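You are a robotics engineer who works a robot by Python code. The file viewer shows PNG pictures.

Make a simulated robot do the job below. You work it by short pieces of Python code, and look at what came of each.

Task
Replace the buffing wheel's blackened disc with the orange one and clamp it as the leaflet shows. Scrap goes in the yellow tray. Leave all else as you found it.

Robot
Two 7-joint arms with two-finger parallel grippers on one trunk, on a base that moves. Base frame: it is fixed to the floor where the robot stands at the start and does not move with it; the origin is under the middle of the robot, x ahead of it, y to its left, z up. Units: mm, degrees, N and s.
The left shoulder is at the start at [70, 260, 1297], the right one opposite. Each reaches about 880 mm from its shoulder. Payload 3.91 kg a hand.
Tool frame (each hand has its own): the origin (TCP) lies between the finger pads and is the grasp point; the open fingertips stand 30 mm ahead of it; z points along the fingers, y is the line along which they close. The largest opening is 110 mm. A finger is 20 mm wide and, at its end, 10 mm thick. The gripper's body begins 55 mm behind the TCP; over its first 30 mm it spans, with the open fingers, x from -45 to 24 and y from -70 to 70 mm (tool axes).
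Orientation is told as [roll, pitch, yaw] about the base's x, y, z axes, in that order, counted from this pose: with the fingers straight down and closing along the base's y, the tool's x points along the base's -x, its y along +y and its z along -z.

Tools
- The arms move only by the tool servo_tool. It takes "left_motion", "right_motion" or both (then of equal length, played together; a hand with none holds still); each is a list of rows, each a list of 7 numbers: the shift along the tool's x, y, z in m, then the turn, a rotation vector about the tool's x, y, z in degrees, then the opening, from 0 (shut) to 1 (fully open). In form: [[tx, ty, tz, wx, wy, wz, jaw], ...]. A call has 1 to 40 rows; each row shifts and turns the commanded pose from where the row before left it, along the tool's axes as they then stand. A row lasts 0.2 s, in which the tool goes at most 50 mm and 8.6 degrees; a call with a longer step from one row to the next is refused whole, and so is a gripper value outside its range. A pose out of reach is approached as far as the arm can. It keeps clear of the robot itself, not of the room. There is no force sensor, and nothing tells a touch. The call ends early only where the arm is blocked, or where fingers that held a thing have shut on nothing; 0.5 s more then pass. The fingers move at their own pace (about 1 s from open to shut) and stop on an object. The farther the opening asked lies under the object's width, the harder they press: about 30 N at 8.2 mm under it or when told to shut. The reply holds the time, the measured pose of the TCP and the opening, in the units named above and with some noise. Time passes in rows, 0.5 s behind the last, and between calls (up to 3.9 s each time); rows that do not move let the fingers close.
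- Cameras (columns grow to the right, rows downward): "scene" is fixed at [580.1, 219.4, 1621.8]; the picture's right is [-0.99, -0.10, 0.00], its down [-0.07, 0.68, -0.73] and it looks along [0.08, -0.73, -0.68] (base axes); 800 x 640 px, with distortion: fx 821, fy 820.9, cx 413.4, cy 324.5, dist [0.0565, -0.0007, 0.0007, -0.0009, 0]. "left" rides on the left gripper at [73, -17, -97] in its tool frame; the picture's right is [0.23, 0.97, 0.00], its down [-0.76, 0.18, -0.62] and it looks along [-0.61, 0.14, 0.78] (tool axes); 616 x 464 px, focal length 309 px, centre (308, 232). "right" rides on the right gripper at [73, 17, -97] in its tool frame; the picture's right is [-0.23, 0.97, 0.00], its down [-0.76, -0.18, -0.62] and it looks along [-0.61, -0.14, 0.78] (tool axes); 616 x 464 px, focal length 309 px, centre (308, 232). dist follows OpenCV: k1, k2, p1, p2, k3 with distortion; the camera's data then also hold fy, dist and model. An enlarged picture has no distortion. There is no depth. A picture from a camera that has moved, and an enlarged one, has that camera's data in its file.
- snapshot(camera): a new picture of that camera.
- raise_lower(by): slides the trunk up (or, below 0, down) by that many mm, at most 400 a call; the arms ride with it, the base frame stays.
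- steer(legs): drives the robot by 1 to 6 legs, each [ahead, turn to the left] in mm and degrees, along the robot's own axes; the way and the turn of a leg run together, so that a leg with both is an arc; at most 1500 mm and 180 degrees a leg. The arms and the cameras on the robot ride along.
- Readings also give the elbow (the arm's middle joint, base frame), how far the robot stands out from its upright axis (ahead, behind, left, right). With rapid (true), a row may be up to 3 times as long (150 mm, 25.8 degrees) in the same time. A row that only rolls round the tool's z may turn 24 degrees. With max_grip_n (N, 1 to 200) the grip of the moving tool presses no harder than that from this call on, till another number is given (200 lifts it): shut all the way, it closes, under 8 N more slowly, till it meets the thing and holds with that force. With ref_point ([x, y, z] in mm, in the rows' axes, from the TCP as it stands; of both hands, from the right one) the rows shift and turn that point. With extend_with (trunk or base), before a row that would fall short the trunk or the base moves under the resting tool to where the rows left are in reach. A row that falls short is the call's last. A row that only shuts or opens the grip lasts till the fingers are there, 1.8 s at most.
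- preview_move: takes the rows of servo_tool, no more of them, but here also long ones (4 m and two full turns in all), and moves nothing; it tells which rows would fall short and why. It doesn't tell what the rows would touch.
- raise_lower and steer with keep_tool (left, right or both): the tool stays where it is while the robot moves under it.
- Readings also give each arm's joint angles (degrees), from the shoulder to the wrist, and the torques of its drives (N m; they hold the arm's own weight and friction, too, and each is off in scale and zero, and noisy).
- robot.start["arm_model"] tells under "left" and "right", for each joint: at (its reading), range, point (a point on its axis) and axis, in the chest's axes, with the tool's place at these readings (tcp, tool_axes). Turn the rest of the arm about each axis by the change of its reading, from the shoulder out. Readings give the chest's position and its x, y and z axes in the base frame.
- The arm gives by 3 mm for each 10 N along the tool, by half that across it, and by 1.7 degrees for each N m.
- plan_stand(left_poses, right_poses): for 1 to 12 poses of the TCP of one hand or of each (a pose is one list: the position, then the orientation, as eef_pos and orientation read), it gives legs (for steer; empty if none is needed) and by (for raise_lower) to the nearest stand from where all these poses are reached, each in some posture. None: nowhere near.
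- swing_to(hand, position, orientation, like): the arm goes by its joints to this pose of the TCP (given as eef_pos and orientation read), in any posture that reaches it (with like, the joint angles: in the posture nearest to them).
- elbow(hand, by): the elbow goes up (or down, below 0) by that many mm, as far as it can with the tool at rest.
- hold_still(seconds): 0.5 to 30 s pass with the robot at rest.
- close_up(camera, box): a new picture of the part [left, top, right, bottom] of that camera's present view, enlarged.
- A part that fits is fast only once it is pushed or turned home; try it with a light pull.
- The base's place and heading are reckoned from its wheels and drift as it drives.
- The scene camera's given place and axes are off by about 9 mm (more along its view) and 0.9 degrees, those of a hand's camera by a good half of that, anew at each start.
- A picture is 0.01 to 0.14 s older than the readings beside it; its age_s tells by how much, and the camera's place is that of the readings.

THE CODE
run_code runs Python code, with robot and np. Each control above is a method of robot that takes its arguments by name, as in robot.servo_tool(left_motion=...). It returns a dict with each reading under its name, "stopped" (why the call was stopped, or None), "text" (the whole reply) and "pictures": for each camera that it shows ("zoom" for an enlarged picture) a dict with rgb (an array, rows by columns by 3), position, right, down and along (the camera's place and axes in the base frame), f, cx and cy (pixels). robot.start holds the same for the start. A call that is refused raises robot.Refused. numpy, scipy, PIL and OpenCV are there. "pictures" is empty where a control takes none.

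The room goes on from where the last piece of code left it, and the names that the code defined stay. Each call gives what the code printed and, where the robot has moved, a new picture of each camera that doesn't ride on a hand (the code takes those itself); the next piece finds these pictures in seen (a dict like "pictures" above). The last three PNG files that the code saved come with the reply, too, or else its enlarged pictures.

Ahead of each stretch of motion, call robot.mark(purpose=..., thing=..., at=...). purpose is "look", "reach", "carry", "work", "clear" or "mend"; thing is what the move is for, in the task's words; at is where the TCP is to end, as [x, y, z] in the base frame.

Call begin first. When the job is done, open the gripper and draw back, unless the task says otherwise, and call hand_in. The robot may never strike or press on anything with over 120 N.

Request:
begin()

```text
The code runs in /workdir/runs/start0.
t: 0.0
left_eef_pos: [455.9, -18.3, 1163.3]
left_orientation: [0.0, 0.1, -0.1]
left_opening: 110.0
left_joint angles: [131.6, -6.4, -121.8, 100.8, -46.2, 34.2, -161.1]
left_joint torques: [18.94, 6.2, 5.3, -3.15, 0.1, -0.03, 0.12]
left_elbow: [360.8, 191.3, 1531.1]
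right_eef_pos: [337.8, -448.0, 1138.5]
right_orientation: [0.0, 0.0, 0.1]
right_opening: 110.0
right_joint angles: [-13.8, 127.3, 6.0, 135.0, -56.4, 17.8, 147.1]
right_joint torques: [9.74, 13.34, 4.47, -2.01, -0.05, -0.02, 0.01]
right_elbow: [153.6, -557.3, 1515.0]
trunk travel left (down, up): [-807.0, 133.0]
robot x, y, heading: [-4.2, 0.6, 0.3]
stands out: [508.0, 284.0, 323.0, 643.0]
chest position: [-0.2, -1.1, 1297.9]
chest axes: [[1.0, 0.0, -0.0001], [0.0, 1.0, 0.0002], [0.0001, -0.0002, 1.0]]
at 0 s; pictures: scene
```

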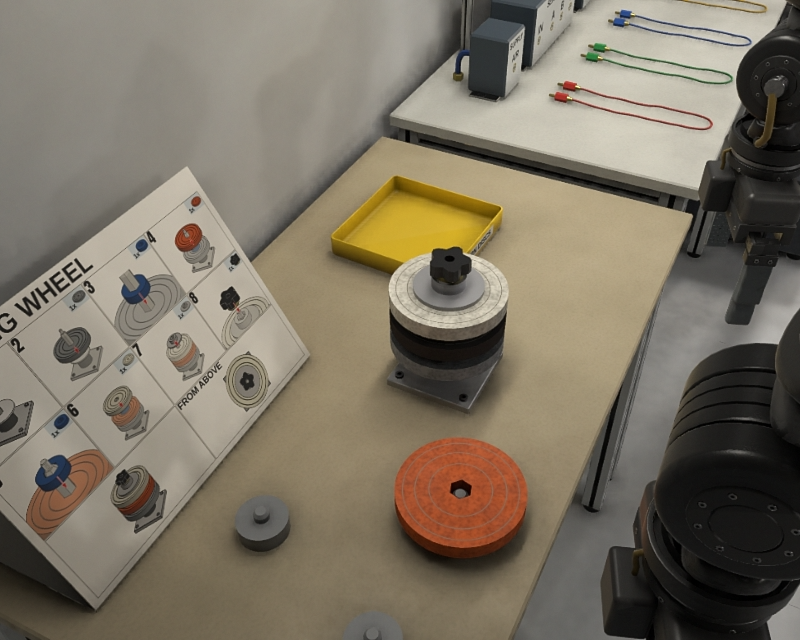

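```python
from PIL import Image
print(robot.start.keys())
print(robot.start['text'])
print(robot.start['arm_model'])
def sv(p,name): Image.fromarray(np.asarray(p['rgb']).astype(np.uint8)).save(name)
r=robot.close_up(camera='scene',box=[0,160,320,620]); print(r['text']); sv(r['pictures']['zoom'],'a.png')
r=robot.snapshot(camera='left'); sv(r['pictures']['left'],'b.png')
r=robot.snapshot(camera='right'); sv(r['pictures']['right'],'c.png')
```

```text
dict_keys(['stopped', 'text', 't', 'left_eef_pos', 'left_orientation', 'left_opening', 'left_joint angles', 'left_joint torques', 'left_elbow', 'right_eef_pos', 'right_orientation', 'right_opening', 'right_joint angles', 'right_joint torques', 'right_elbow', 'trunk travel left (down, up)', 'robot x, y, heading', 'stands out', 'chest position', 'chest axes', 'pictures', 'arm_model'])
t: 0.0
left_eef_pos: [455.9, -18.3, 1163.3]
left_orientation: [0.0, 0.1, -0.1]
left_opening: 110.0
left_joint angles: [131.6, -6.4, -121.8, 100.8, -46.2, 34.2, -161.1]
left_joint torques: [18.94, 6.2, 5.3, -3.15, 0.1, -0.03, 0.12]
left_elbow: [360.8, 191.3, 1531.1]
right_eef_pos: [337.8, -448.0, 1138.5]
right_orientation: [0.0, 0.0, 0.1]
right_opening: 110.0
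right_joint angles: [-13.8, 127.3, 6.0, 135.0, -56.4, 17.8, 147.1]
right_joint torques: [9.74, 13.34, 4.47, -2.01, -0.05, -0.02, 0.01]
right_elbow: [153.6, -557.3, 1515.0]
trunk travel left (down, up): [-807.0, 133.0]
robot x, y, heading: [-4.2, 0.6, 0.3]
stands out: [508.0, 284.0, 323.0, 643.0]
chest position: [-0.2, -1.1, 1297.9]
chest axes: [[1.0, 0.0, -0.0001], [0.0, 1.0, 0.0002], [0.0001, -0.0002, 1.0]]
{'left': {'at': [131.59, -6.4, -121.84, 100.8, -46.17, 34.24, -161.1], 'range': [[-66.0, 170.0], [-23.0, 147.0], [-147.0, 147.0], [2.0, 144.0], [-84.0, 84.0], [-115.0, 115.0], [-172.0, 172.0]], 'point': [[69.8, 188.1, 0.0], [69.8, 260.5, 0.0], [154.2, 247.8, 74.9], [359.7, 192.2, 235.5], [415.3, -3.8, 120.1], [456.6, -17.9, 56.0], [456.6, -17.9, 1.0]], 'axis': [[0.0, -1.0, 0.0002], [-0.664, 0.0002, 0.7478], [-0.7431, 0.1113, -0.6598], [0.608, 0.5241, -0.5964], [-0.7823, 0.2675, -0.5625], [0.3234, 0.9463, 0.0001], [0.0, -0.0001, 1.0]], 'slides': [False, False, False, False, False, False, False], 'tcp': [456.6, -17.8, -134.0], 'tool_axes': [[-1.0, -0.0005, 0.0], [-0.0005, 1.0, 0.0001], [0.0, 0.0001, -1.0]]}, 'right': {'at': [-13.8, 127.29, 6.03, 134.99, -56.43, 17.8, 147.1], 'range': [[-66.0, 170.0], [-23.0, 147.0], [-147.0, 147.0], [2.0, 144.0], [-84.0, 84.0], [-115.0, 115.0], [-172.0, 172.0]], 'point': [[69.8, -187.5, 0.1], [69.8, -259.8, 0.1], [86.2, -350.1, 67.0], [155.0, -558.8, 218.0], [317.9, -433.9, 105.4], [337.8, -446.8, 31.6], [337.8, -446.8, -23.4]], 'axis': [[0.0, -1.0, 0.0002], [-0.9712, 0.0001, 0.2384], [0.1444, -0.7954, 0.5886], [0.0865, 0.6027, 0.7932], [0.7991, -0.5175, 0.306], [0.5435, 0.8394, 0.0001], [0.0004, -0.0002, -1.0]], 'slides': [False, False, False, False, False, False, False], 'tcp': [337.9, -446.9, -158.4], 'tool_axes': [[-1.0, 0.0005, -0.0004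], [0.0005, 1.0, -0.0002], [0.0004, -0.0002, -1.0]]}}
1.40 times; it has an f, cx and cy of its own
at 0 s; pictures: a.png, b.png, c.png
```

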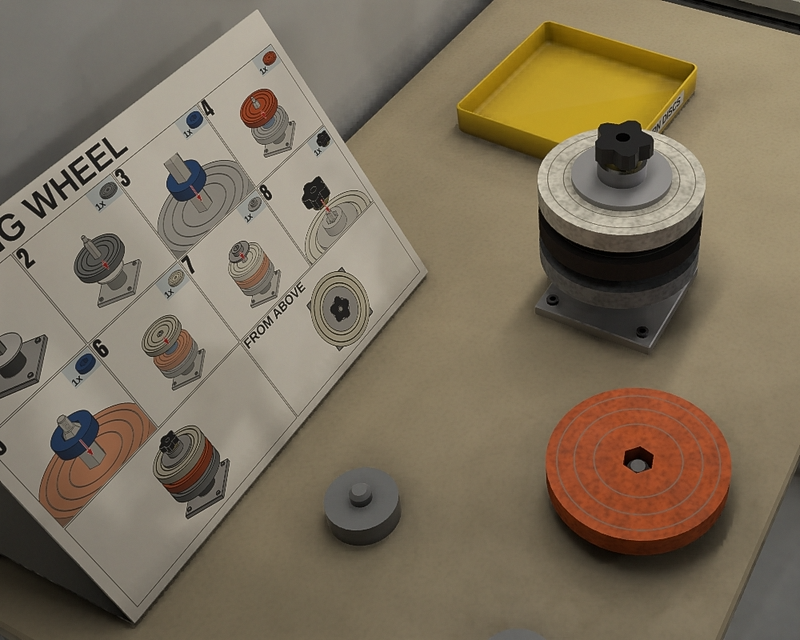

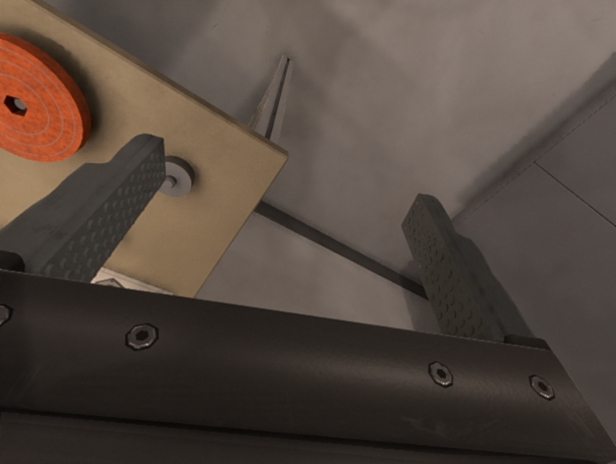

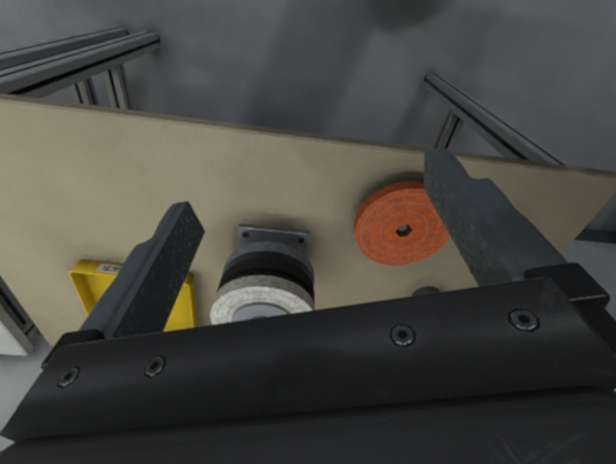

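```python
def zoom(box,name,cam='scene'):
    r=robot.close_up(camera=cam,box=box); p=r['pictures']['zoom']; sv(p,name); return p
p1=zoom([90,180,270,324],'a.png')
p2=zoom([0,280,180,424],'b.png')
p3=zoom([0,390,180,534],'c.png')
```

```text
at 0 s; pictures: a.png, b.png, c.png
```

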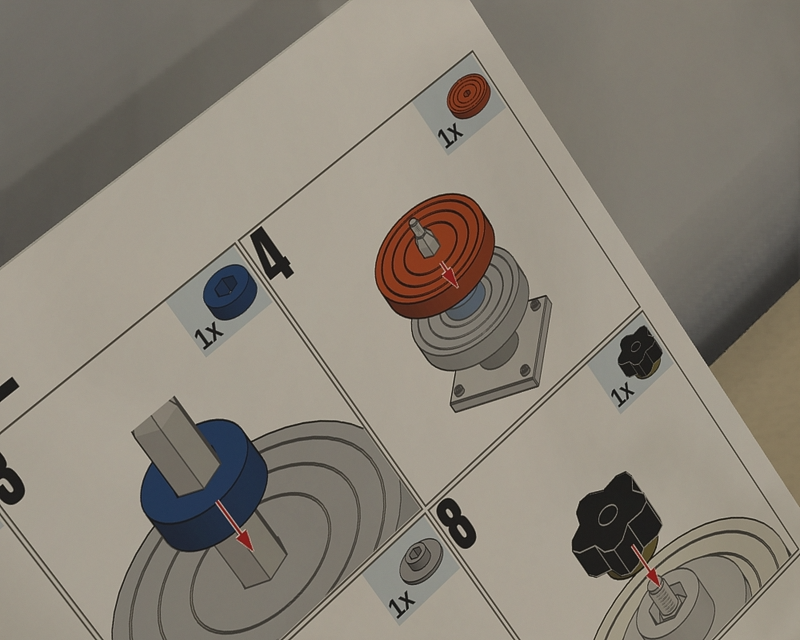

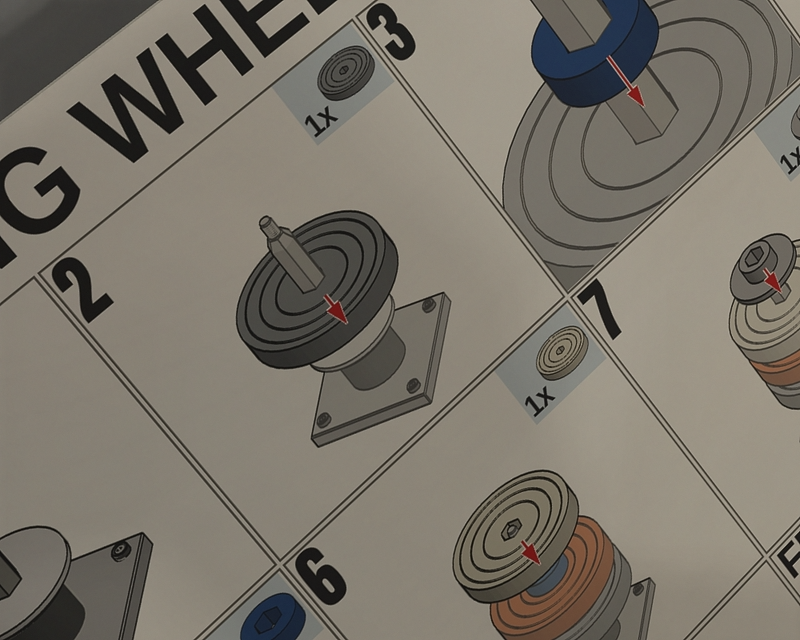

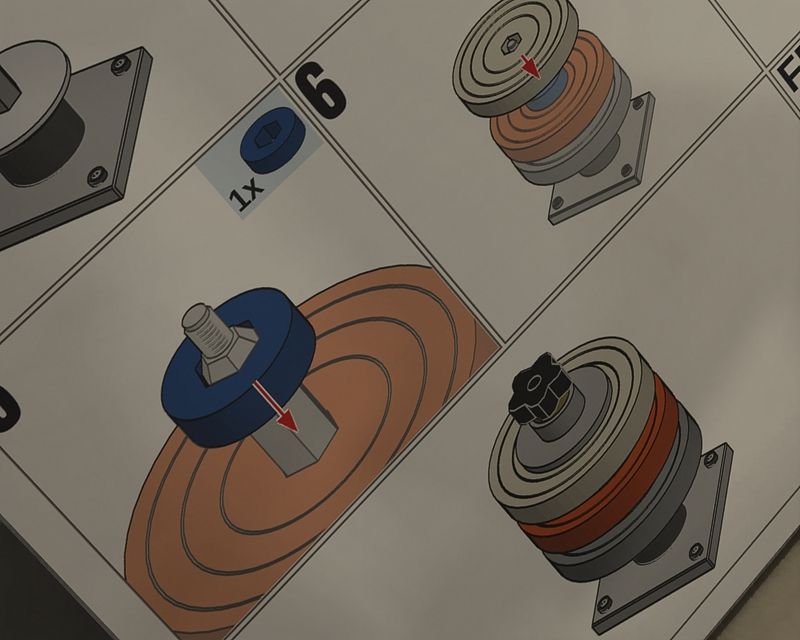

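```python
p4=zoom([150,270,300,420],'a.png')
p5=zoom([360,235,540,425],'b.png')
p6=zoom([370,425,550,570],'c.png')
for p in (p4,p5,p6): print({k:v for k,v in p.items() if k!='rgb'})
```

```text
{'position': array([ 580.1,  219.4, 1621.8]), 'right': array([-0.9946, -0.1037,  0.    ]), 'down': array([-0.0708,  0.6792, -0.7305]), 'along': array([ 0.0758, -0.7266, -0.6829]), 'f': 3509.3, 'cx': 1200.8, 'cy': 232.5, 'age_s': 0.083}
{'position': array([ 580.1,  219.4, 1621.8]), 'right': array([-0.9946, -0.1037,  0.    ]), 'down': array([-0.0708,  0.6792, -0.7305]), 'along': array([ 0.0758, -0.7266, -0.6829]), 'f': 2767.5, 'cx': 276.6, 'cy': 301.6, 'age_s': 0.083}
{'position': array([ 580.1,  219.4, 1621.8]), 'right': array([-0.9946, -0.1037,  0.    ]), 'down': array([-0.0708,  0.6792, -0.7305]), 'along': array([ 0.0758, -0.7266, -0.6829]), 'f': 3652.9, 'cx': 193.0, 'cy': -446.3, 'age_s': 0.083}
at 0 s; pictures: a.png, b.png, c.png
```

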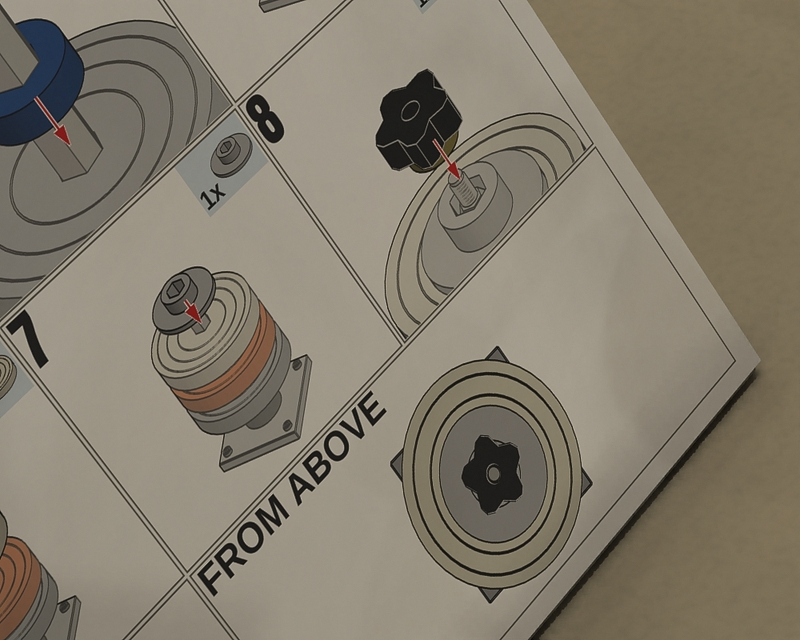

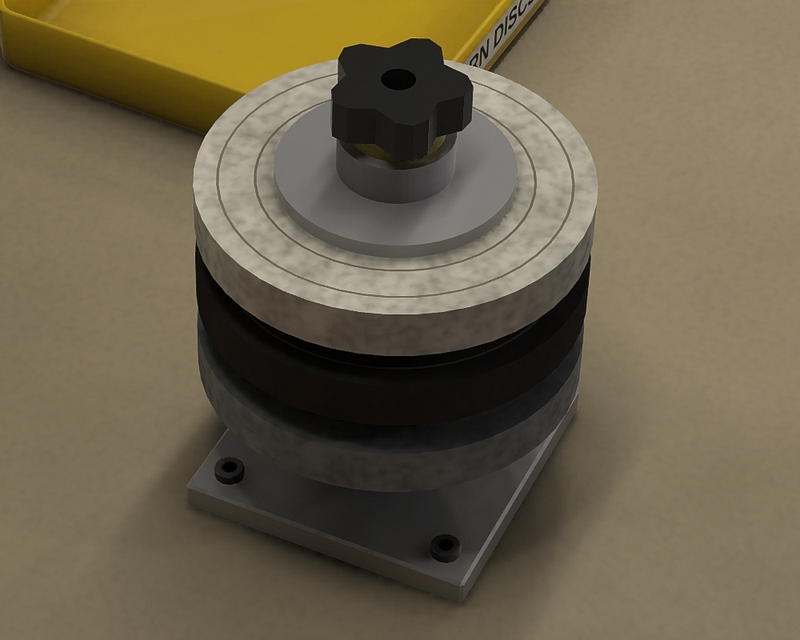

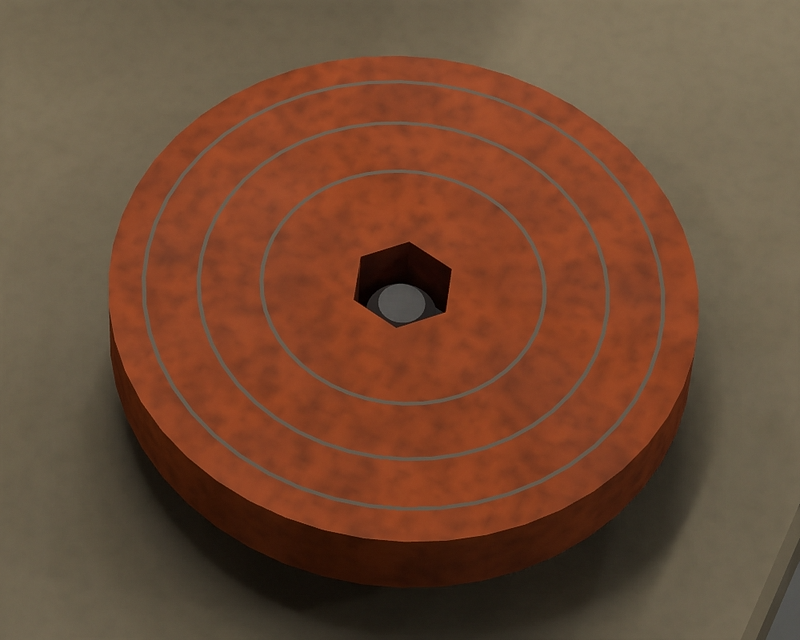

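```python
import cv2
from scipy.spatial.transform import Rotation as Rot
from scipy.optimize import least_squares
np.set_printoptions(precision=2,suppress=True,linewidth=150)
S0=robot.snapshot(camera='scene')['pictures']['scene']
L0=robot.snapshot(camera='left')['pictures']['left']
R0=robot.snapshot(camera='right')['pictures']['right']
for p in (S0,L0,R0): print({k:v for k,v in p.items() if k!='rgb'})
def ray(p,u,v):
    if 'dist' in p and p['dist'] is not None:
        K=np.array([[p['f'],0,p['cx']],[0,p.get('fy',p['f']),p['cy']],[0,0,1]],float)
        x,y=cv2.undistortPoints(np.array([[[u,v]]],float),K,np.array(p['dist'],float))[0,0]
    else:
        x,y=(u-p['cx'])/p['f'],(v-p['cy'])/p['f']
    d=x*np.array(p['right'])+y*np.array(p['down'])+np.array(p['along'])
    return np.array(p['position'],float),d/np.linalg.norm(d)
def onz(p,u,v,z):
    o,d=ray(p,u,v); return o+d*(z-o[2])/d[2]
def tri(*obs):
    A=np.zeros((3,3));b=np.zeros(3);rs=[ray(*o) for o in obs]
    for o,d in rs:
        M=np.eye(3)-np.outer(d,d);A+=M;b+=M@o
    X=np.linalg.solve(A,b)
    return X,[round(float(np.linalg.norm(np.cross(X-o,d))),1) for o,d in rs]
def proj(p,X):
    X=np.atleast_2d(X)-np.array(p['position'])
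    x=X@np.array(p['right']);y=X@np.array(p['down']);z=X@np.array(p['along'])
    x=x/z;y=y/z
    if 'dist' in p and p['dist'] is not None:
        k1,k2,p1_,p2_,k3=p['dist'];r2=x*x+y*y;s=1+k1*r2+k2*r2**2+k3*r2**3
        x,y=x*s+2*p1_*x*y+p2_*(r2+2*x*x),y*s+p1_*(r2+2*y*y)+2*p2_*x*y
    return np.stack([p['cx']+p['f']*x,p['cy']+p.get('fy',p['f'])*y],-1)
print(tri((S0,460.7,489),(L0,15,105),(R0,403,230)))
zr1=zoom([190,200,350,320],'a.png','right')
zr2=zoom([330,160,490,280],'b.png','right')
zl1=zoom([0,20,240,200],'c.png','left')
```

```text
{'position': array([ 580.1,  219.4, 1621.8]), 'right': array([-0.99, -0.1 ,  0.  ]), 'down': array([-0.07,  0.68, -0.73]), 'along': array([ 0.08, -0.73, -0.68]), 'f': 821.0, 'cx': 413.4, 'cy': 324.5, 'fy': 820.9, 'dist': array([ 0.06, -0.  ,  0.  , -0.  ,  0.  ]), 'model': 'radial', 'age_s': 0.083}
{'position': array([ 383.5,  -35.3, 1259.8]), 'right': array([-0.23,  0.97,  0.  ]), 'down': array([0.76, 0.18, 0.62]), 'along': array([ 0.61,  0.14, -0.78]), 'f': 308.8, 'cx': 308.0, 'cy': 232.0, 'age_s': 0.072}
{'position': array([ 264.4, -429.4, 1237.1]), 'right': array([ 0.23,  0.97, -0.  ]), 'down': array([ 0.76, -0.18,  0.62]), 'along': array([ 0.61, -0.14, -0.78]), 'f': 308.8, 'cx': 308.0, 'cy': 232.0, 'age_s': 0.086}
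(array([ 583.75, -351.19,  856.43]), [15.8, 12.8, 6.1])
at 0 s; pictures: a.png, b.png, c.png
```

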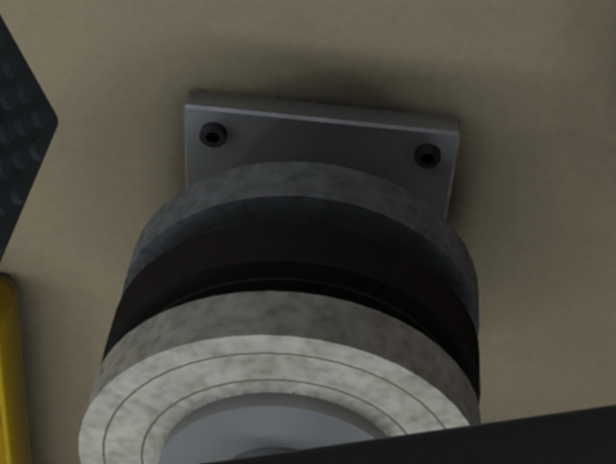

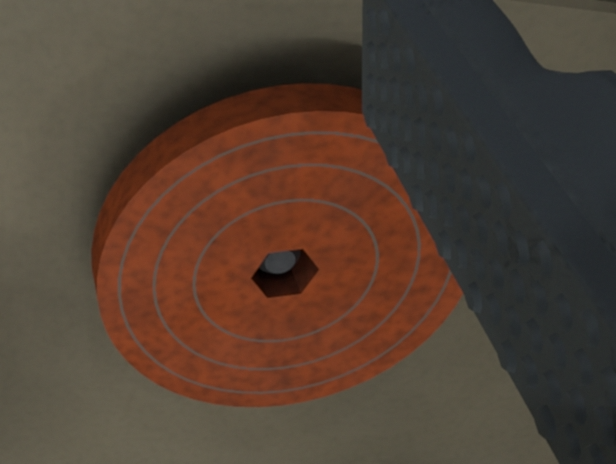

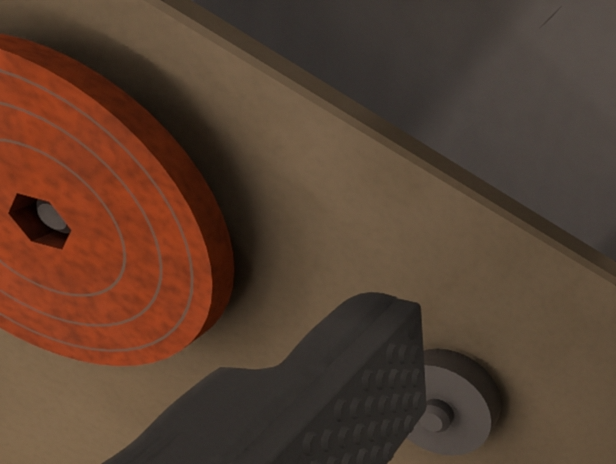

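```python
print('orange hand cams', tri((zl1,40,221),(zr2,285,273)))
print('orange S,R', tri((p6,403,284),(zr2,285,273)))
print('orange S,L', tri((p6,403,284),(zl1,40,221)))
z=860
print('orange diam', np.linalg.norm(onz(p6,108,290,z)-onz(p6,698,305,z)), onz(p6,403,284,z))
for uv in [(409,241),(452,268),(446,312),(396,328),(354,299),(360,257)]:
    P=onz(p6,*uv,z)-onz(p6,403,284,z); print(P, np.linalg.norm(P), np.degrees(np.arctan2(P[1],P[0])))
print('screw', tri((p5,445,543),(zr1,427,157)))
print('stand2', tri((S0,372,634),(zl1,433,422)))
for n,uv in dict(tabA=(385,137),tabB=(692,213),edge=(520,620),tray1=(397,190),tray2=(502,225),tray3=(333,252),stand1=(263,532),stand2=(372,650),leafA=(310,358),leafB=(97,610),basec=(468,412),basec2=(388,385)).items():
    print(n,onz(S0,*uv,820))
p7=zoom([200,470,330,574],'a.png')
p8=zoom([640,180,800,340],'b.png')
p9=zoom([310,160,520,300],'c.png')
```

```text
orange hand cams (array([ 576.86, -354.53,  871.99]), [1.9, 1.9])
orange S,R (array([ 590.15, -345.44,  848.7 ]), [8.9, 8.9])
orange S,L (array([ 582.02, -350.17,  854.02]), [13.8, 13.8])
orange diam 147.82956566109794 [ 584.21 -329.04  860.  ]
[ -0.7  -13.33   0.  ] 13.349974219418025 -93.00607157667088
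[-12.01  -6.15   0.  ] 13.491231849073655 -152.8659317595636
[-11.21   7.32   0.  ] 13.387359273552532 146.86451709635608
[ 0.91 13.38  0.  ] 13.411765201970674 86.08997435395139
[11.94  5.81  0.  ] 13.2724976050606 25.936544234925876
[11.34 -7.11  0.  ] 13.385739797037482 -32.085892787823525
screw (array([ 595.17, -515.1 ,  820.3 ]), [9.9, 9.9])
stand2 (array([ 664.5 , -179.37,  833.45]), [12.0, 12.0])
tabA [  776.01 -1143.28   820.  ]
tabB [ 236.97 -951.57  820.  ]
edge [ 514.11 -203.4   820.  ]
tray1 [ 732.68 -969.98  820.  ]
tray2 [ 549.26 -886.67  820.  ]
tray3 [ 812.6  -787.18  820.  ]
stand1 [ 801.31 -277.7   820.  ]
stand2 [ 660.75 -156.57  820.  ]
leafA [ 802.87 -552.27  820.  ]
leafB [ 948.54 -171.56  820.  ]
basec [ 582.38 -477.51  820.  ]
basec2 [ 690.39 -513.46  820.  ]
at 0 s; pictures: a.png, b.png, c.png
```

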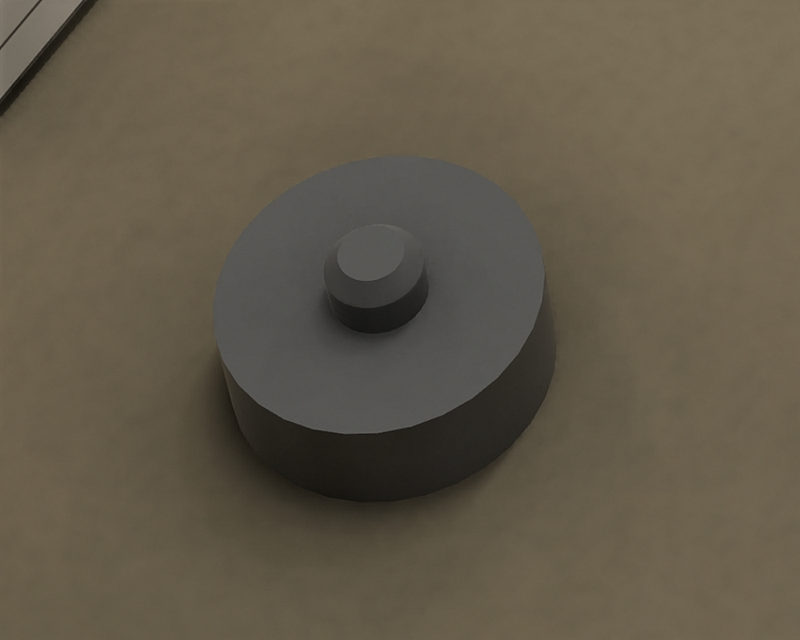

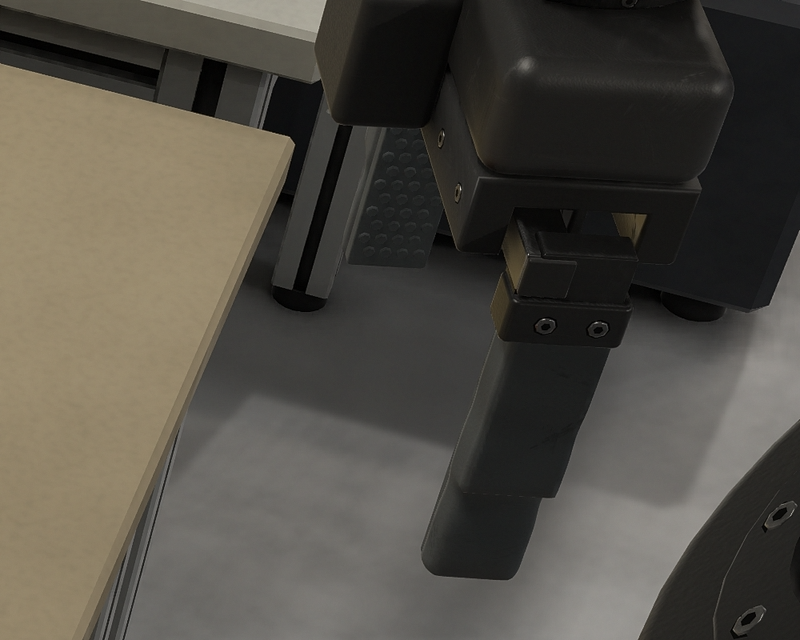

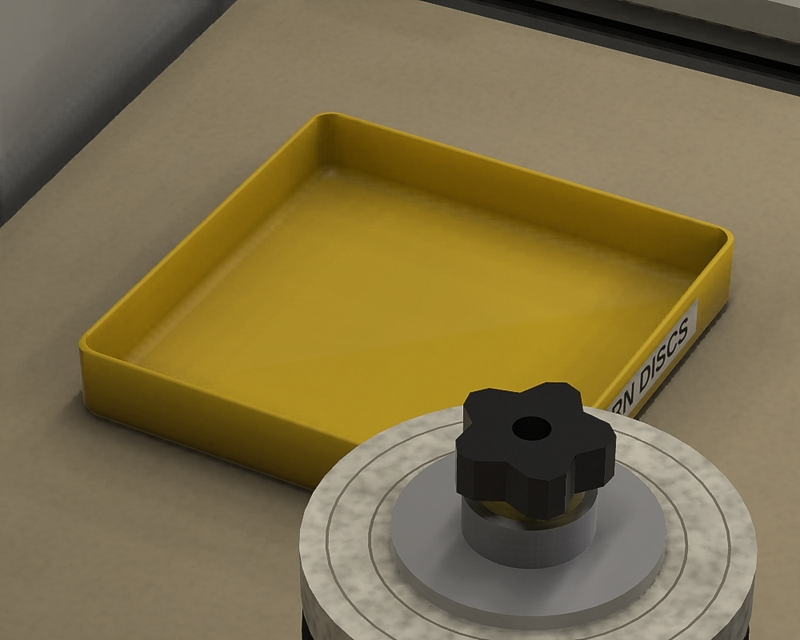

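```python
zf1=zoom([0,110,220,290],'a.png','left')
zf2=zoom([370,180,590,360],'b.png','left')
zf3=zoom([130,110,330,310],'c.png','left')
AM=robot.start['arm_model']
R0T=np.diag([-1.,1,-1])
def Rori(o): return Rot.from_euler('xyz',o,degrees=True).as_matrix()@R0T
def oriR(R): return Rot.from_matrix(R@R0T).as_euler('xyz',degrees=True)
def fk(hand,q,full=False):
    m=AM[hand];R=np.eye(3);t=np.zeros(3);pts=[]
    for i in range(7):
        a=np.array(m['axis'][i]);a=a/np.linalg.norm(a);p=np.array(m['point'][i])
        pts.append(R@p+t)
        Ri=Rot.from_rotvec(a*np.radians(q[i]-m['at'][i])).as_matrix()
        t=R@(p-Ri@p)+t;R=R@Ri
    P=R@np.array(m['tcp'])+t;A=R@np.array(m['tool_axes']).T
    return (P,A,np.array(pts)) if full else (P,A)
for h in ('left','right'):
    print(fk(h,np.zeros(7),True))
```

```text
(array([  69.8 ,  260.41, -878.08]), array([[-1., -0., -0.],
       [-0.,  1., -0.],
       [ 0., -0., -1.]]), array([[  69.8 ,  188.1 ,    0.  ],
       [  69.81,  260.5 ,   -0.02],
       [  69.8 ,  260.42, -113.58],
       [ 100.8 ,  260.35, -378.44],
       [  69.82,  260.39, -610.53],
       [  69.81,  260.37, -688.08],
       [  69.8 ,  260.36, -743.08]]))
(array([  69.96, -260.18, -877.87]), array([[-1.,  0.,  0.],
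       [ 0.,  1., -0.],
       [-0., -0., -1.]]), array([[  69.8 , -187.5 ,    0.1 ],
       [  69.8 , -259.8 ,    0.1 ],
       [  69.81, -259.89, -113.47],
       [ 100.85, -259.92, -378.29],
       [  69.84, -260.03, -610.35],
       [  69.86, -260.04, -687.87],
       [  69.9 , -260.06, -742.87]]))
at 0 s; pictures: a.png, b.png, c.png
```

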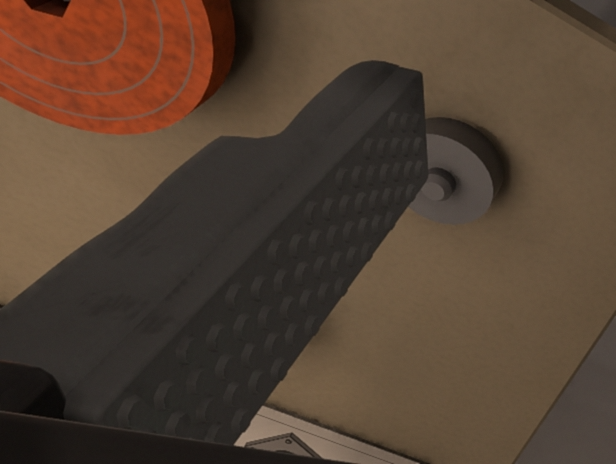

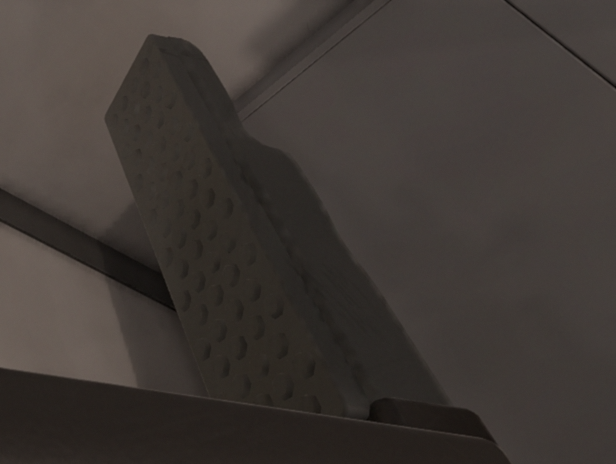

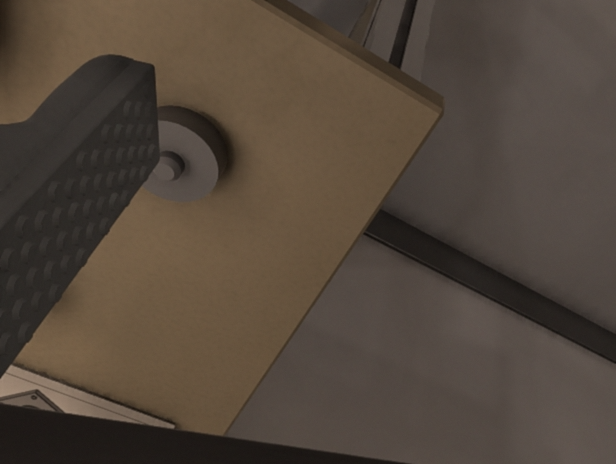

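```python
st=robot.snapshot(camera='left'); print(st['text'])
def pose(r,h): return np.array(r[h+'_eef_pos'],float),Rori(r[h+'_orientation'])
PL,RL=pose(robot.start,'left')
for p in (L0,zf1,zf2,zf3):
    print(RL.T@(p['position']-PL), np.round(RL.T@p['right'],4).tolist(), np.round(RL.T@p['down'],4).tolist(), np.round(RL.T@p['along'],4).tolist(),p['f'],p['cx'],p['cy'])
def toolplane(p,u,v,ax,val,P=PL,R=RL):
    o,d=ray(p,u,v);o=R.T@(o-P);d=R.T@d
    return o+d*(val-o[ax])/d[ax]
for uv in [(422,71),(428,185),(100,420),(235,443)]: print('pad',toolplane(zf1,*uv,1,-55))
for uv in [(422,71),(395,66),(365,62),(340,75),(280,134),(222,136),(190,158),(120,222),(0,308)]: print('side',toolplane(zf1,*uv,0,10))
for uv in [(150,35),(105,118)]: print('pad2',toolplane(zf2,*uv,1,55))
zr3=zoom([40,220,220,355],'a.png','right')
zr4=zoom([416,100,616,250],'b.png','right')
zr5=zoom([0,0,616,464],'c.png','right')
```

```text
taken
[ 72.54 -17.13 -96.37] [0.2307, 0.973, -0.001] [-0.7599, 0.1794, -0.6247] [-0.6077, 0.1449, 0.7808] 308.8 308.0 232.0
[ 72.54 -17.13 -96.37] [0.2307, 0.973, -0.001] [-0.7599, 0.1794, -0.6247] [-0.6077, 0.1449, 0.7808] 796.1 794.0 314.5
[ 72.54 -17.13 -96.37] [0.2307, 0.973, -0.001] [-0.7599, 0.1794, -0.6247] [-0.6077, 0.1449, 0.7808] 796.1 -135.4 134.0
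[ 72.54 -17.13 -96.37] [0.2307, 0.973, -0.001] [-0.7599, 0.1794, -0.6247] [-0.6077, 0.1449, 0.7808] 716.5 489.0 283.0
pad [ 22.37 -55.     4.61]
pad [  5.14 -55.     4.45]
pad [ 21.85 -55.   -57.42]
pad [  6.19 -55.   -45.76]
side [ 10.   -64.34  29.51]
side [ 10.   -68.43  29.23]
side [ 10.   -72.71  28.38]
side [ 10.   -73.95  22.34]
side [ 10.   -73.21   2.42]
side [ 10.   -78.77  -0.8 ]
side [ 10.   -79.2   -7.07]
side [ 10.   -78.35 -21.63]
side [ 10.   -79.32 -37.19]
pad2 [ 6.66 55.   34.94]
pad2 [-14.13  55.    35.11]
at 0 s; pictures: a.png, b.png, c.png
```

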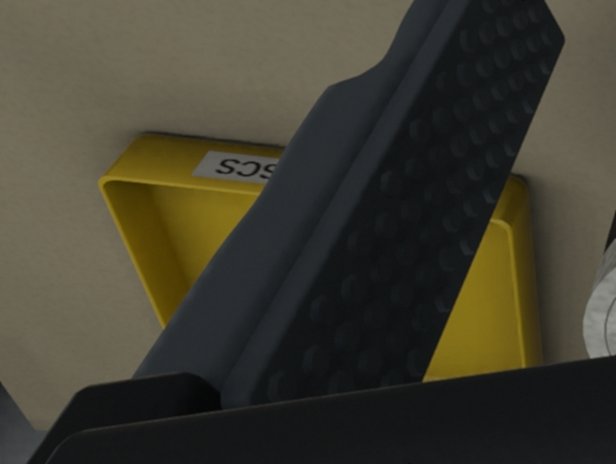

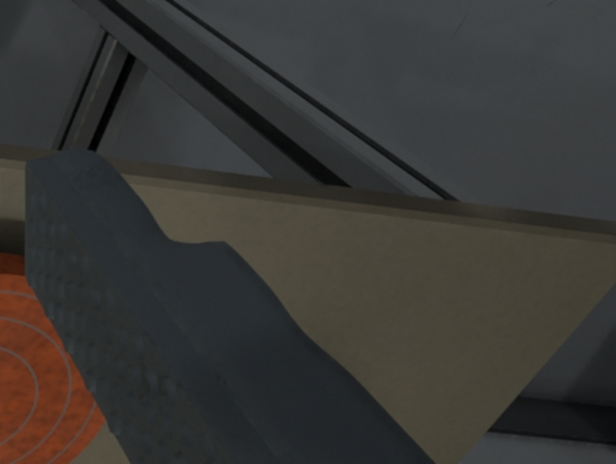

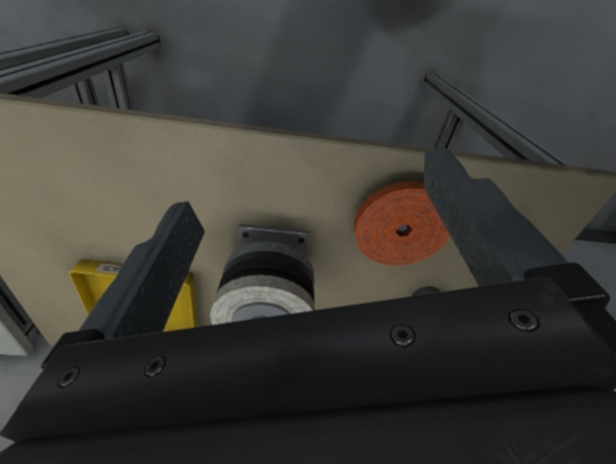

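```python
def bright(p,g=0.6):
    return (255*(np.asarray(p['rgb'])/255.)**g).astype(np.uint8)
def Z(cam,box):
    return robot.close_up(camera=cam,box=[int(round(b)) for b in box])['pictures']['zoom']
def Zc(cam,u,v,k=6):
    W,H=(800,640) if cam=='scene' else (616,464)
    w,h=W/k,H/k
    l=min(max(u-w/2,0),W-w);t=min(max(v-h/2,0),H-h)
    return Z(cam,[l,t,l+w,t+h])
def side(ps,name,g=0.6):
    Image.fromarray(np.hstack([bright(p,g) for p in ps])).save(name)
fl1=Zc('left',160,160);fl2=Zc('left',415,212)
fr1=Zc('right',190,220);fr2=Zc('right',430,170)
side([fl1,fl2],'a.png');side([fr1,fr2],'b.png')
rb=Zc('right',273,245);ro=Zc('right',400,225)
side([rb,ro],'c.png')
```

```text
at 0 s; pictures: a.png, b.png, c.png
```

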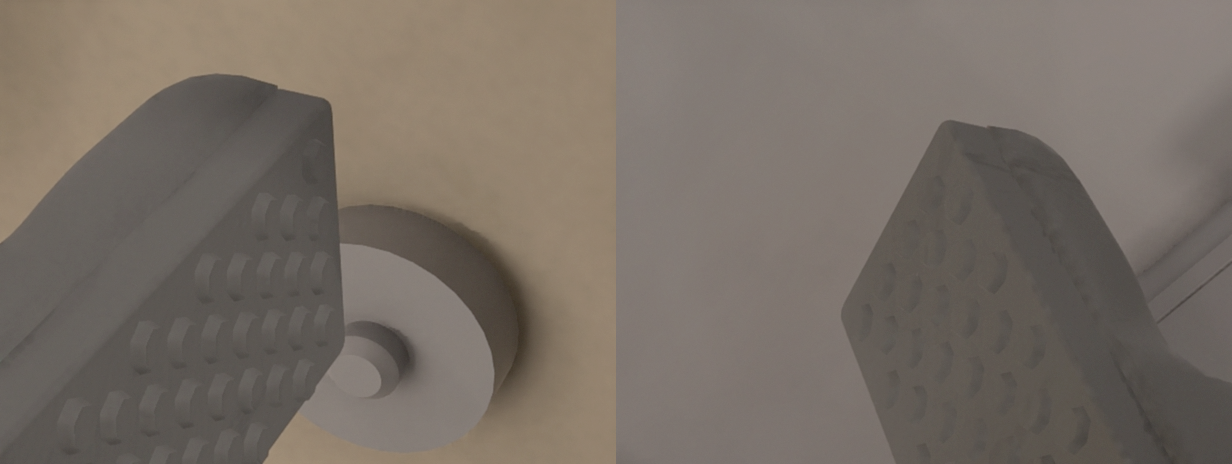

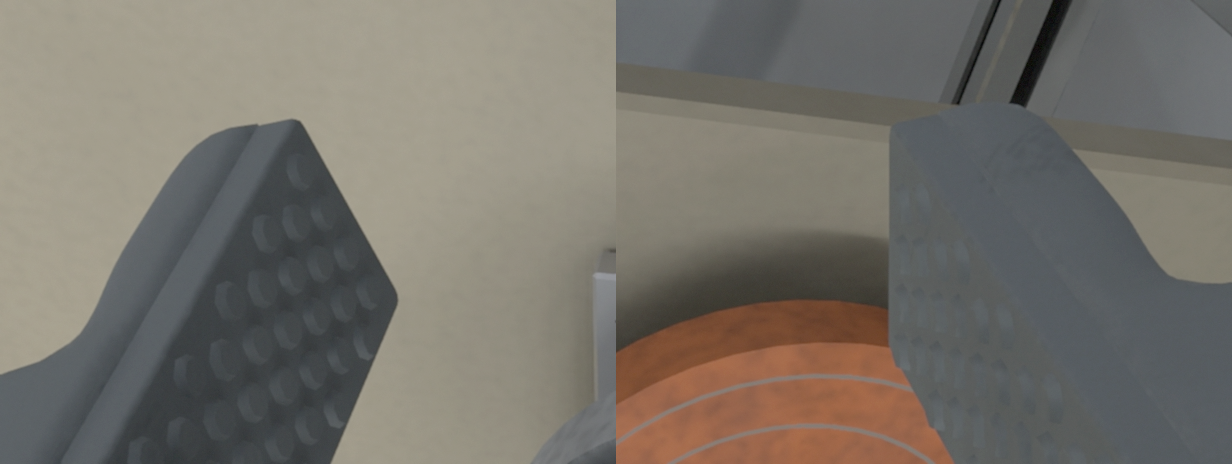

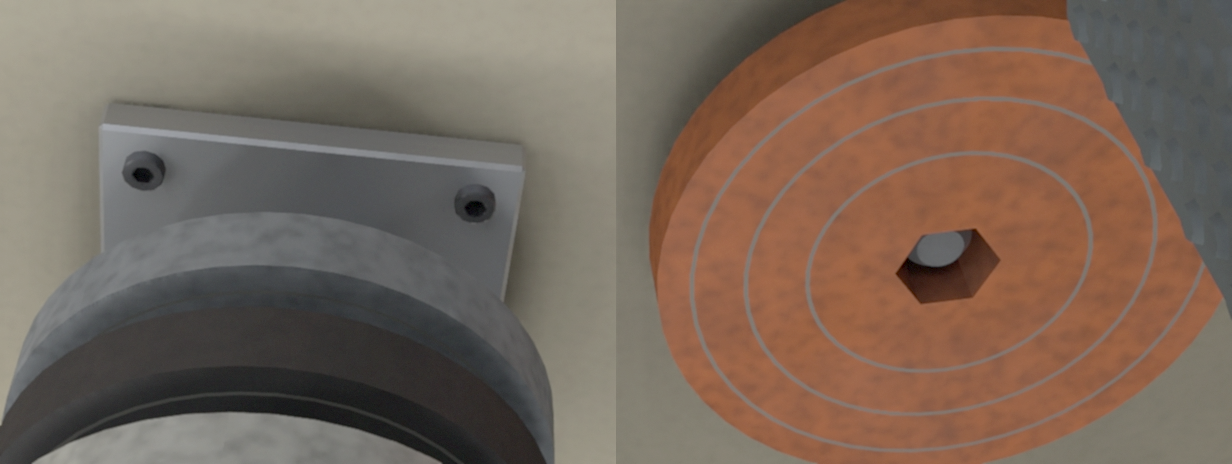

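```python
PR={}  # name -> [value, mean, sigma]
def par(n,v,s):
    v=np.atleast_1d(np.array(v,float)); PR[n]=[v.copy(),v.copy(),np.broadcast_to(np.array(s,float),v.shape).copy()]
par('scene',np.zeros(6),[6,6,10,.6,.6,.6]);par('left',np.zeros(6),[3.5,3.5,5,.35,.35,.35]);par('right',np.zeros(6),[3.5,3.5,5,.35,.35,.35])
def V(): return {k:v[0] for k,v in PR.items()}
def Rz(a):
    a=np.radians(a);c,s=np.cos(a),np.sin(a);return np.array([[c,-s,0],[s,c,0],[0,0,1.]])
def cor(p,cam,v=None,tag=None):
    v=v or V();c=v[cam]
    Rc=np.stack([p['right'],p['down'],p['along']],1)
    pos=p['position']+Rc@c[:3];Rc=Rc@Rot.from_rotvec(np.radians(c[3:])).as_matrix()
    if tag is not None:
        e=v[tag];pos=pos+e[:3];Rc=Rot.from_rotvec(np.radians(e[3:])).as_matrix()@Rc
    q={k:p[k] for k in ('f','cx','cy','fy','dist') if k in p}
    q.update(position=pos,right=Rc[:,0],down=Rc[:,1],along=Rc[:,2]);return q
OBS=[]
def opt(cam,p,fn,uv,s=1.5,tag=None,name=''):
    uv=np.atleast_2d(np.array(uv,float))
    OBS.append((name or cam,lambda v:((proj(cor(p,cam,v,tag),fn(v))-uv)/s).ravel()))
def solve(show=True):
    ks=list(PR);x0=np.concatenate([PR[k][0] for k in ks]);ix=np.cumsum([0]+[len(PR[k][0]) for k in ks])
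    m=np.concatenate([PR[k][1] for k in ks]);sg=np.concatenate([PR[k][2] for k in ks])
    un=lambda x:{k:x[ix[i]:ix[i+1]] for i,k in enumerate(ks)}
    def f(x):
        v=un(x);return np.concatenate([o[1](v) for o in OBS]+[(x-m)/sg])
    r=least_squares(f,x0,x_scale=np.minimum(sg,1),loss='soft_l1',f_scale=3)
    sd=un(np.sqrt(np.diag(np.linalg.inv(r.jac.T@r.jac))));v=un(r.x)
    for k in ks:
        PR[k][0]=v[k].copy()
        if show is True or (show and k in show): print(k,v[k],'+-',sd[k])
    print('rms',[(o[0],round(float(np.sqrt(np.mean(o[1](v)**2))),1)) for o in OBS])
PRr,RR=pose(robot.start,'right')
def toolfromcam(p,h):
    # tool pose implied by a hand picture's given camera pose
    s=1 if h=='left' else -1
    Rm=np.stack([[.2307*s,.973,0],[-.7599,.1798*s,-.6247],[-.6077,.1443*s,.7808]],1)
    U,_,Vt=np.linalg.svd(Rm);Rm=U@Vt
    Rc=np.stack([p['right'],p['down'],p['along']],1);R=Rc@Rm.T
    return p['position']-R@np.array([73,-17.2*s,-97.2]),R
print(RR.T@(R0['position']-PRr), [np.round(RR.T@R0[k],4).tolist() for k in ('right','down','along')])
tl=toolfromcam(L0,'left');tr=toolfromcam(R0,'right')
T=lambda t,X:(lambda v:t[0]+np.atleast_2d(X)@t[1].T)
opt('left',fl1,T(tl,[[10,-55,30],[-10,-55,30]]),[(331,99),(346,343)],3,name='fl')
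opt('left',fl2,T(tl,[[10,55,30],[-10,55,30]]),[(943-616,119),(839-616,314)],3,name='fl')
opt('right',fr1,T(tr,[[10,-55,30],[-10,-55,30]]),[(299,118),(400,299)],3,name='fr')
opt('right',fr2,T(tr,[[10,55,30],[-10,55,30]]),[(890-616,126),(889-616,347)],3,name='fr')
par('O',[580,-345,860],100);par('hexr',13.4,2);par('Oa',26.5,10)
par('L0',np.zeros(6),[.5,.5,.5,.06,.06,.06]);par('R0',np.zeros(6),[.5,.5,.5,.06,.06,.06])
def hexp(c,r,a,ks): 
    a=np.radians(a+60*np.array(ks));return c+np.stack([r*np.cos(a),r*np.sin(a),0*a],1)
opt('scene',p6,lambda v:hexp(v['O'],v['hexr'][0],v['Oa'][0],[4,3,2,1,0,5]),[(409,241),(452,268),(446,312),(396,328),(354,299),(360,257)],name='hexS')
def hexidx(p,uvs,z,a0):
    X=np.array([onz(p,*uv,z) for uv in uvs]);X-=X.mean(0);a=np.degrees(np.arctan2(X[:,1],X[:,0]));print(a);return np.round((a-a0)/60).astype(int)
uvR=[(896-616,273),(924-616,233),(975-616,228),(1000-616,260),(972-616,297),(920-616,304)]
kR=hexidx(ro,uvR,860,26.5)
opt('right',ro,lambda v:hexp(v['O'],v['hexr'][0],v['Oa'][0],kR),uvR,tag='R0',name='hexR')
uvL=[(17,193),(50,200),(71,230),(63,249),(31,243),(9,213)]
kL=hexidx(zl1,uvL,860,26.5)
opt('left',zl1,lambda v:hexp(v['O'],v['hexr'][0],v['Oa'][0],kL),uvL,tag='L0',name='hexL')
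par('W',[617,-560],100);par('Wa',-20,10);par('scr',[48,830],50);par('plate',[60,826],50)
def sq(v,k,ij): 
    ij=np.array(ij,float);return np.r_[v['W'],v[k][1]]+np.c_[ij*v[k][0],np.zeros(len(ij))]@Rz(v['Wa'][0]).T
opt('scene',p5,lambda v:sq(v,'scr',[(-1,1),(1,1)]),[(445,544),(229,466)],name='scrS')
opt('right',rb,lambda v:sq(v,'scr',[(-1,1),(-1,-1)]),[(475,207),(143,174)],tag='R0',name='scrR')
opt('scene',p5,lambda v:sq(v,'plate',[(-1,1),(1,1),(-1,-1)]),[(463,587),(187,487),(578,399)],2.5,name='plS')
opt('right',rb,lambda v:sq(v,'plate',[(-1,1),(-1,-1)]),[(525,167),(100,125)],2.5,tag='R0',name='plR')
par('S2',[660,-170,850],100)
s2=Zc('scene',372,630);side([s2],'a.png')
opt('left',fl1,lambda v:v['S2'],[(354,376)],3,tag='L0',name='s2L')
solve()
print(proj(cor(p8,'scene'),T((PRr,RR),[[10,-55,30],[-10,-55,30],[10,65,30],[-10,65,30]])(0)))
side([Zc('scene',728,222)],'b.png')
```

```text
[ 73.37  18.73 -98.6 ] [[-0.2303, 0.9731, 0.0008], [-0.7599, -0.1793, -0.6249], [-0.6079, -0.1445, 0.7807]]
[ -93.33 -156.18  146.76   85.69   25.83  -34.04]
[-152.54  146.82   85.95   28.27  -32.97  -94.38]
scene [-0.19 -1.53  3.22  0.9   0.12 -0.29] +- [4.72 4.82 5.81 0.27 0.29 0.34]
left [ 6.15 -1.39  9.05 -0.34 -0.03 -0.21] +- [0.79 0.71 0.3  0.29 0.28 0.13]
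right [ 0.79 -3.48 -0.13  0.02  0.34 -0.17] +- [0.95 0.66 0.34 0.25 0.32 0.14]
O [ 583.23 -348.87  862.28] +- [2.33 1.81 3.11]
hexr [13.44] +- [0.14]
Oa [26.59] +- [0.51]
L0 [ 0.06 -0.    0.03 -0.   -0.01  0.  ] +- [0.5  0.5  0.5  0.06 0.06 0.06]
R0 [-0.06  0.02 -0.04  0.    0.01  0.  ] +- [0.5  0.5  0.5  0.06 0.06 0.06]
W [ 616.2  -574.09] +- [2.96 2.93]
Wa [-20.49] +- [0.36]
scr [ 46.8  836.52] +- [0.45 3.68]
plate [ 59.23 830.95] +- [0.57 3.79]
S2 [ 660.11 -176.84  852.62] +- [54.05 29.41 78.88]
rms [('fl', 1.5), ('fl', 1.2), ('fr', 1.1), ('fr', 1.5), ('hexS', 0.4), ('hexR', 0.6), ('hexL', 0.5), ('scrS', 0.4), ('scrR', 0.3), ('plS', 0.8), ('plR', 0.6), ('s2L', 0.0)]
[[430.9  264.83]
 [352.11 259.71]
 [521.88 573.34]
 [433.84 567.03]]
at 0 s; pictures: a.png, b.png
```

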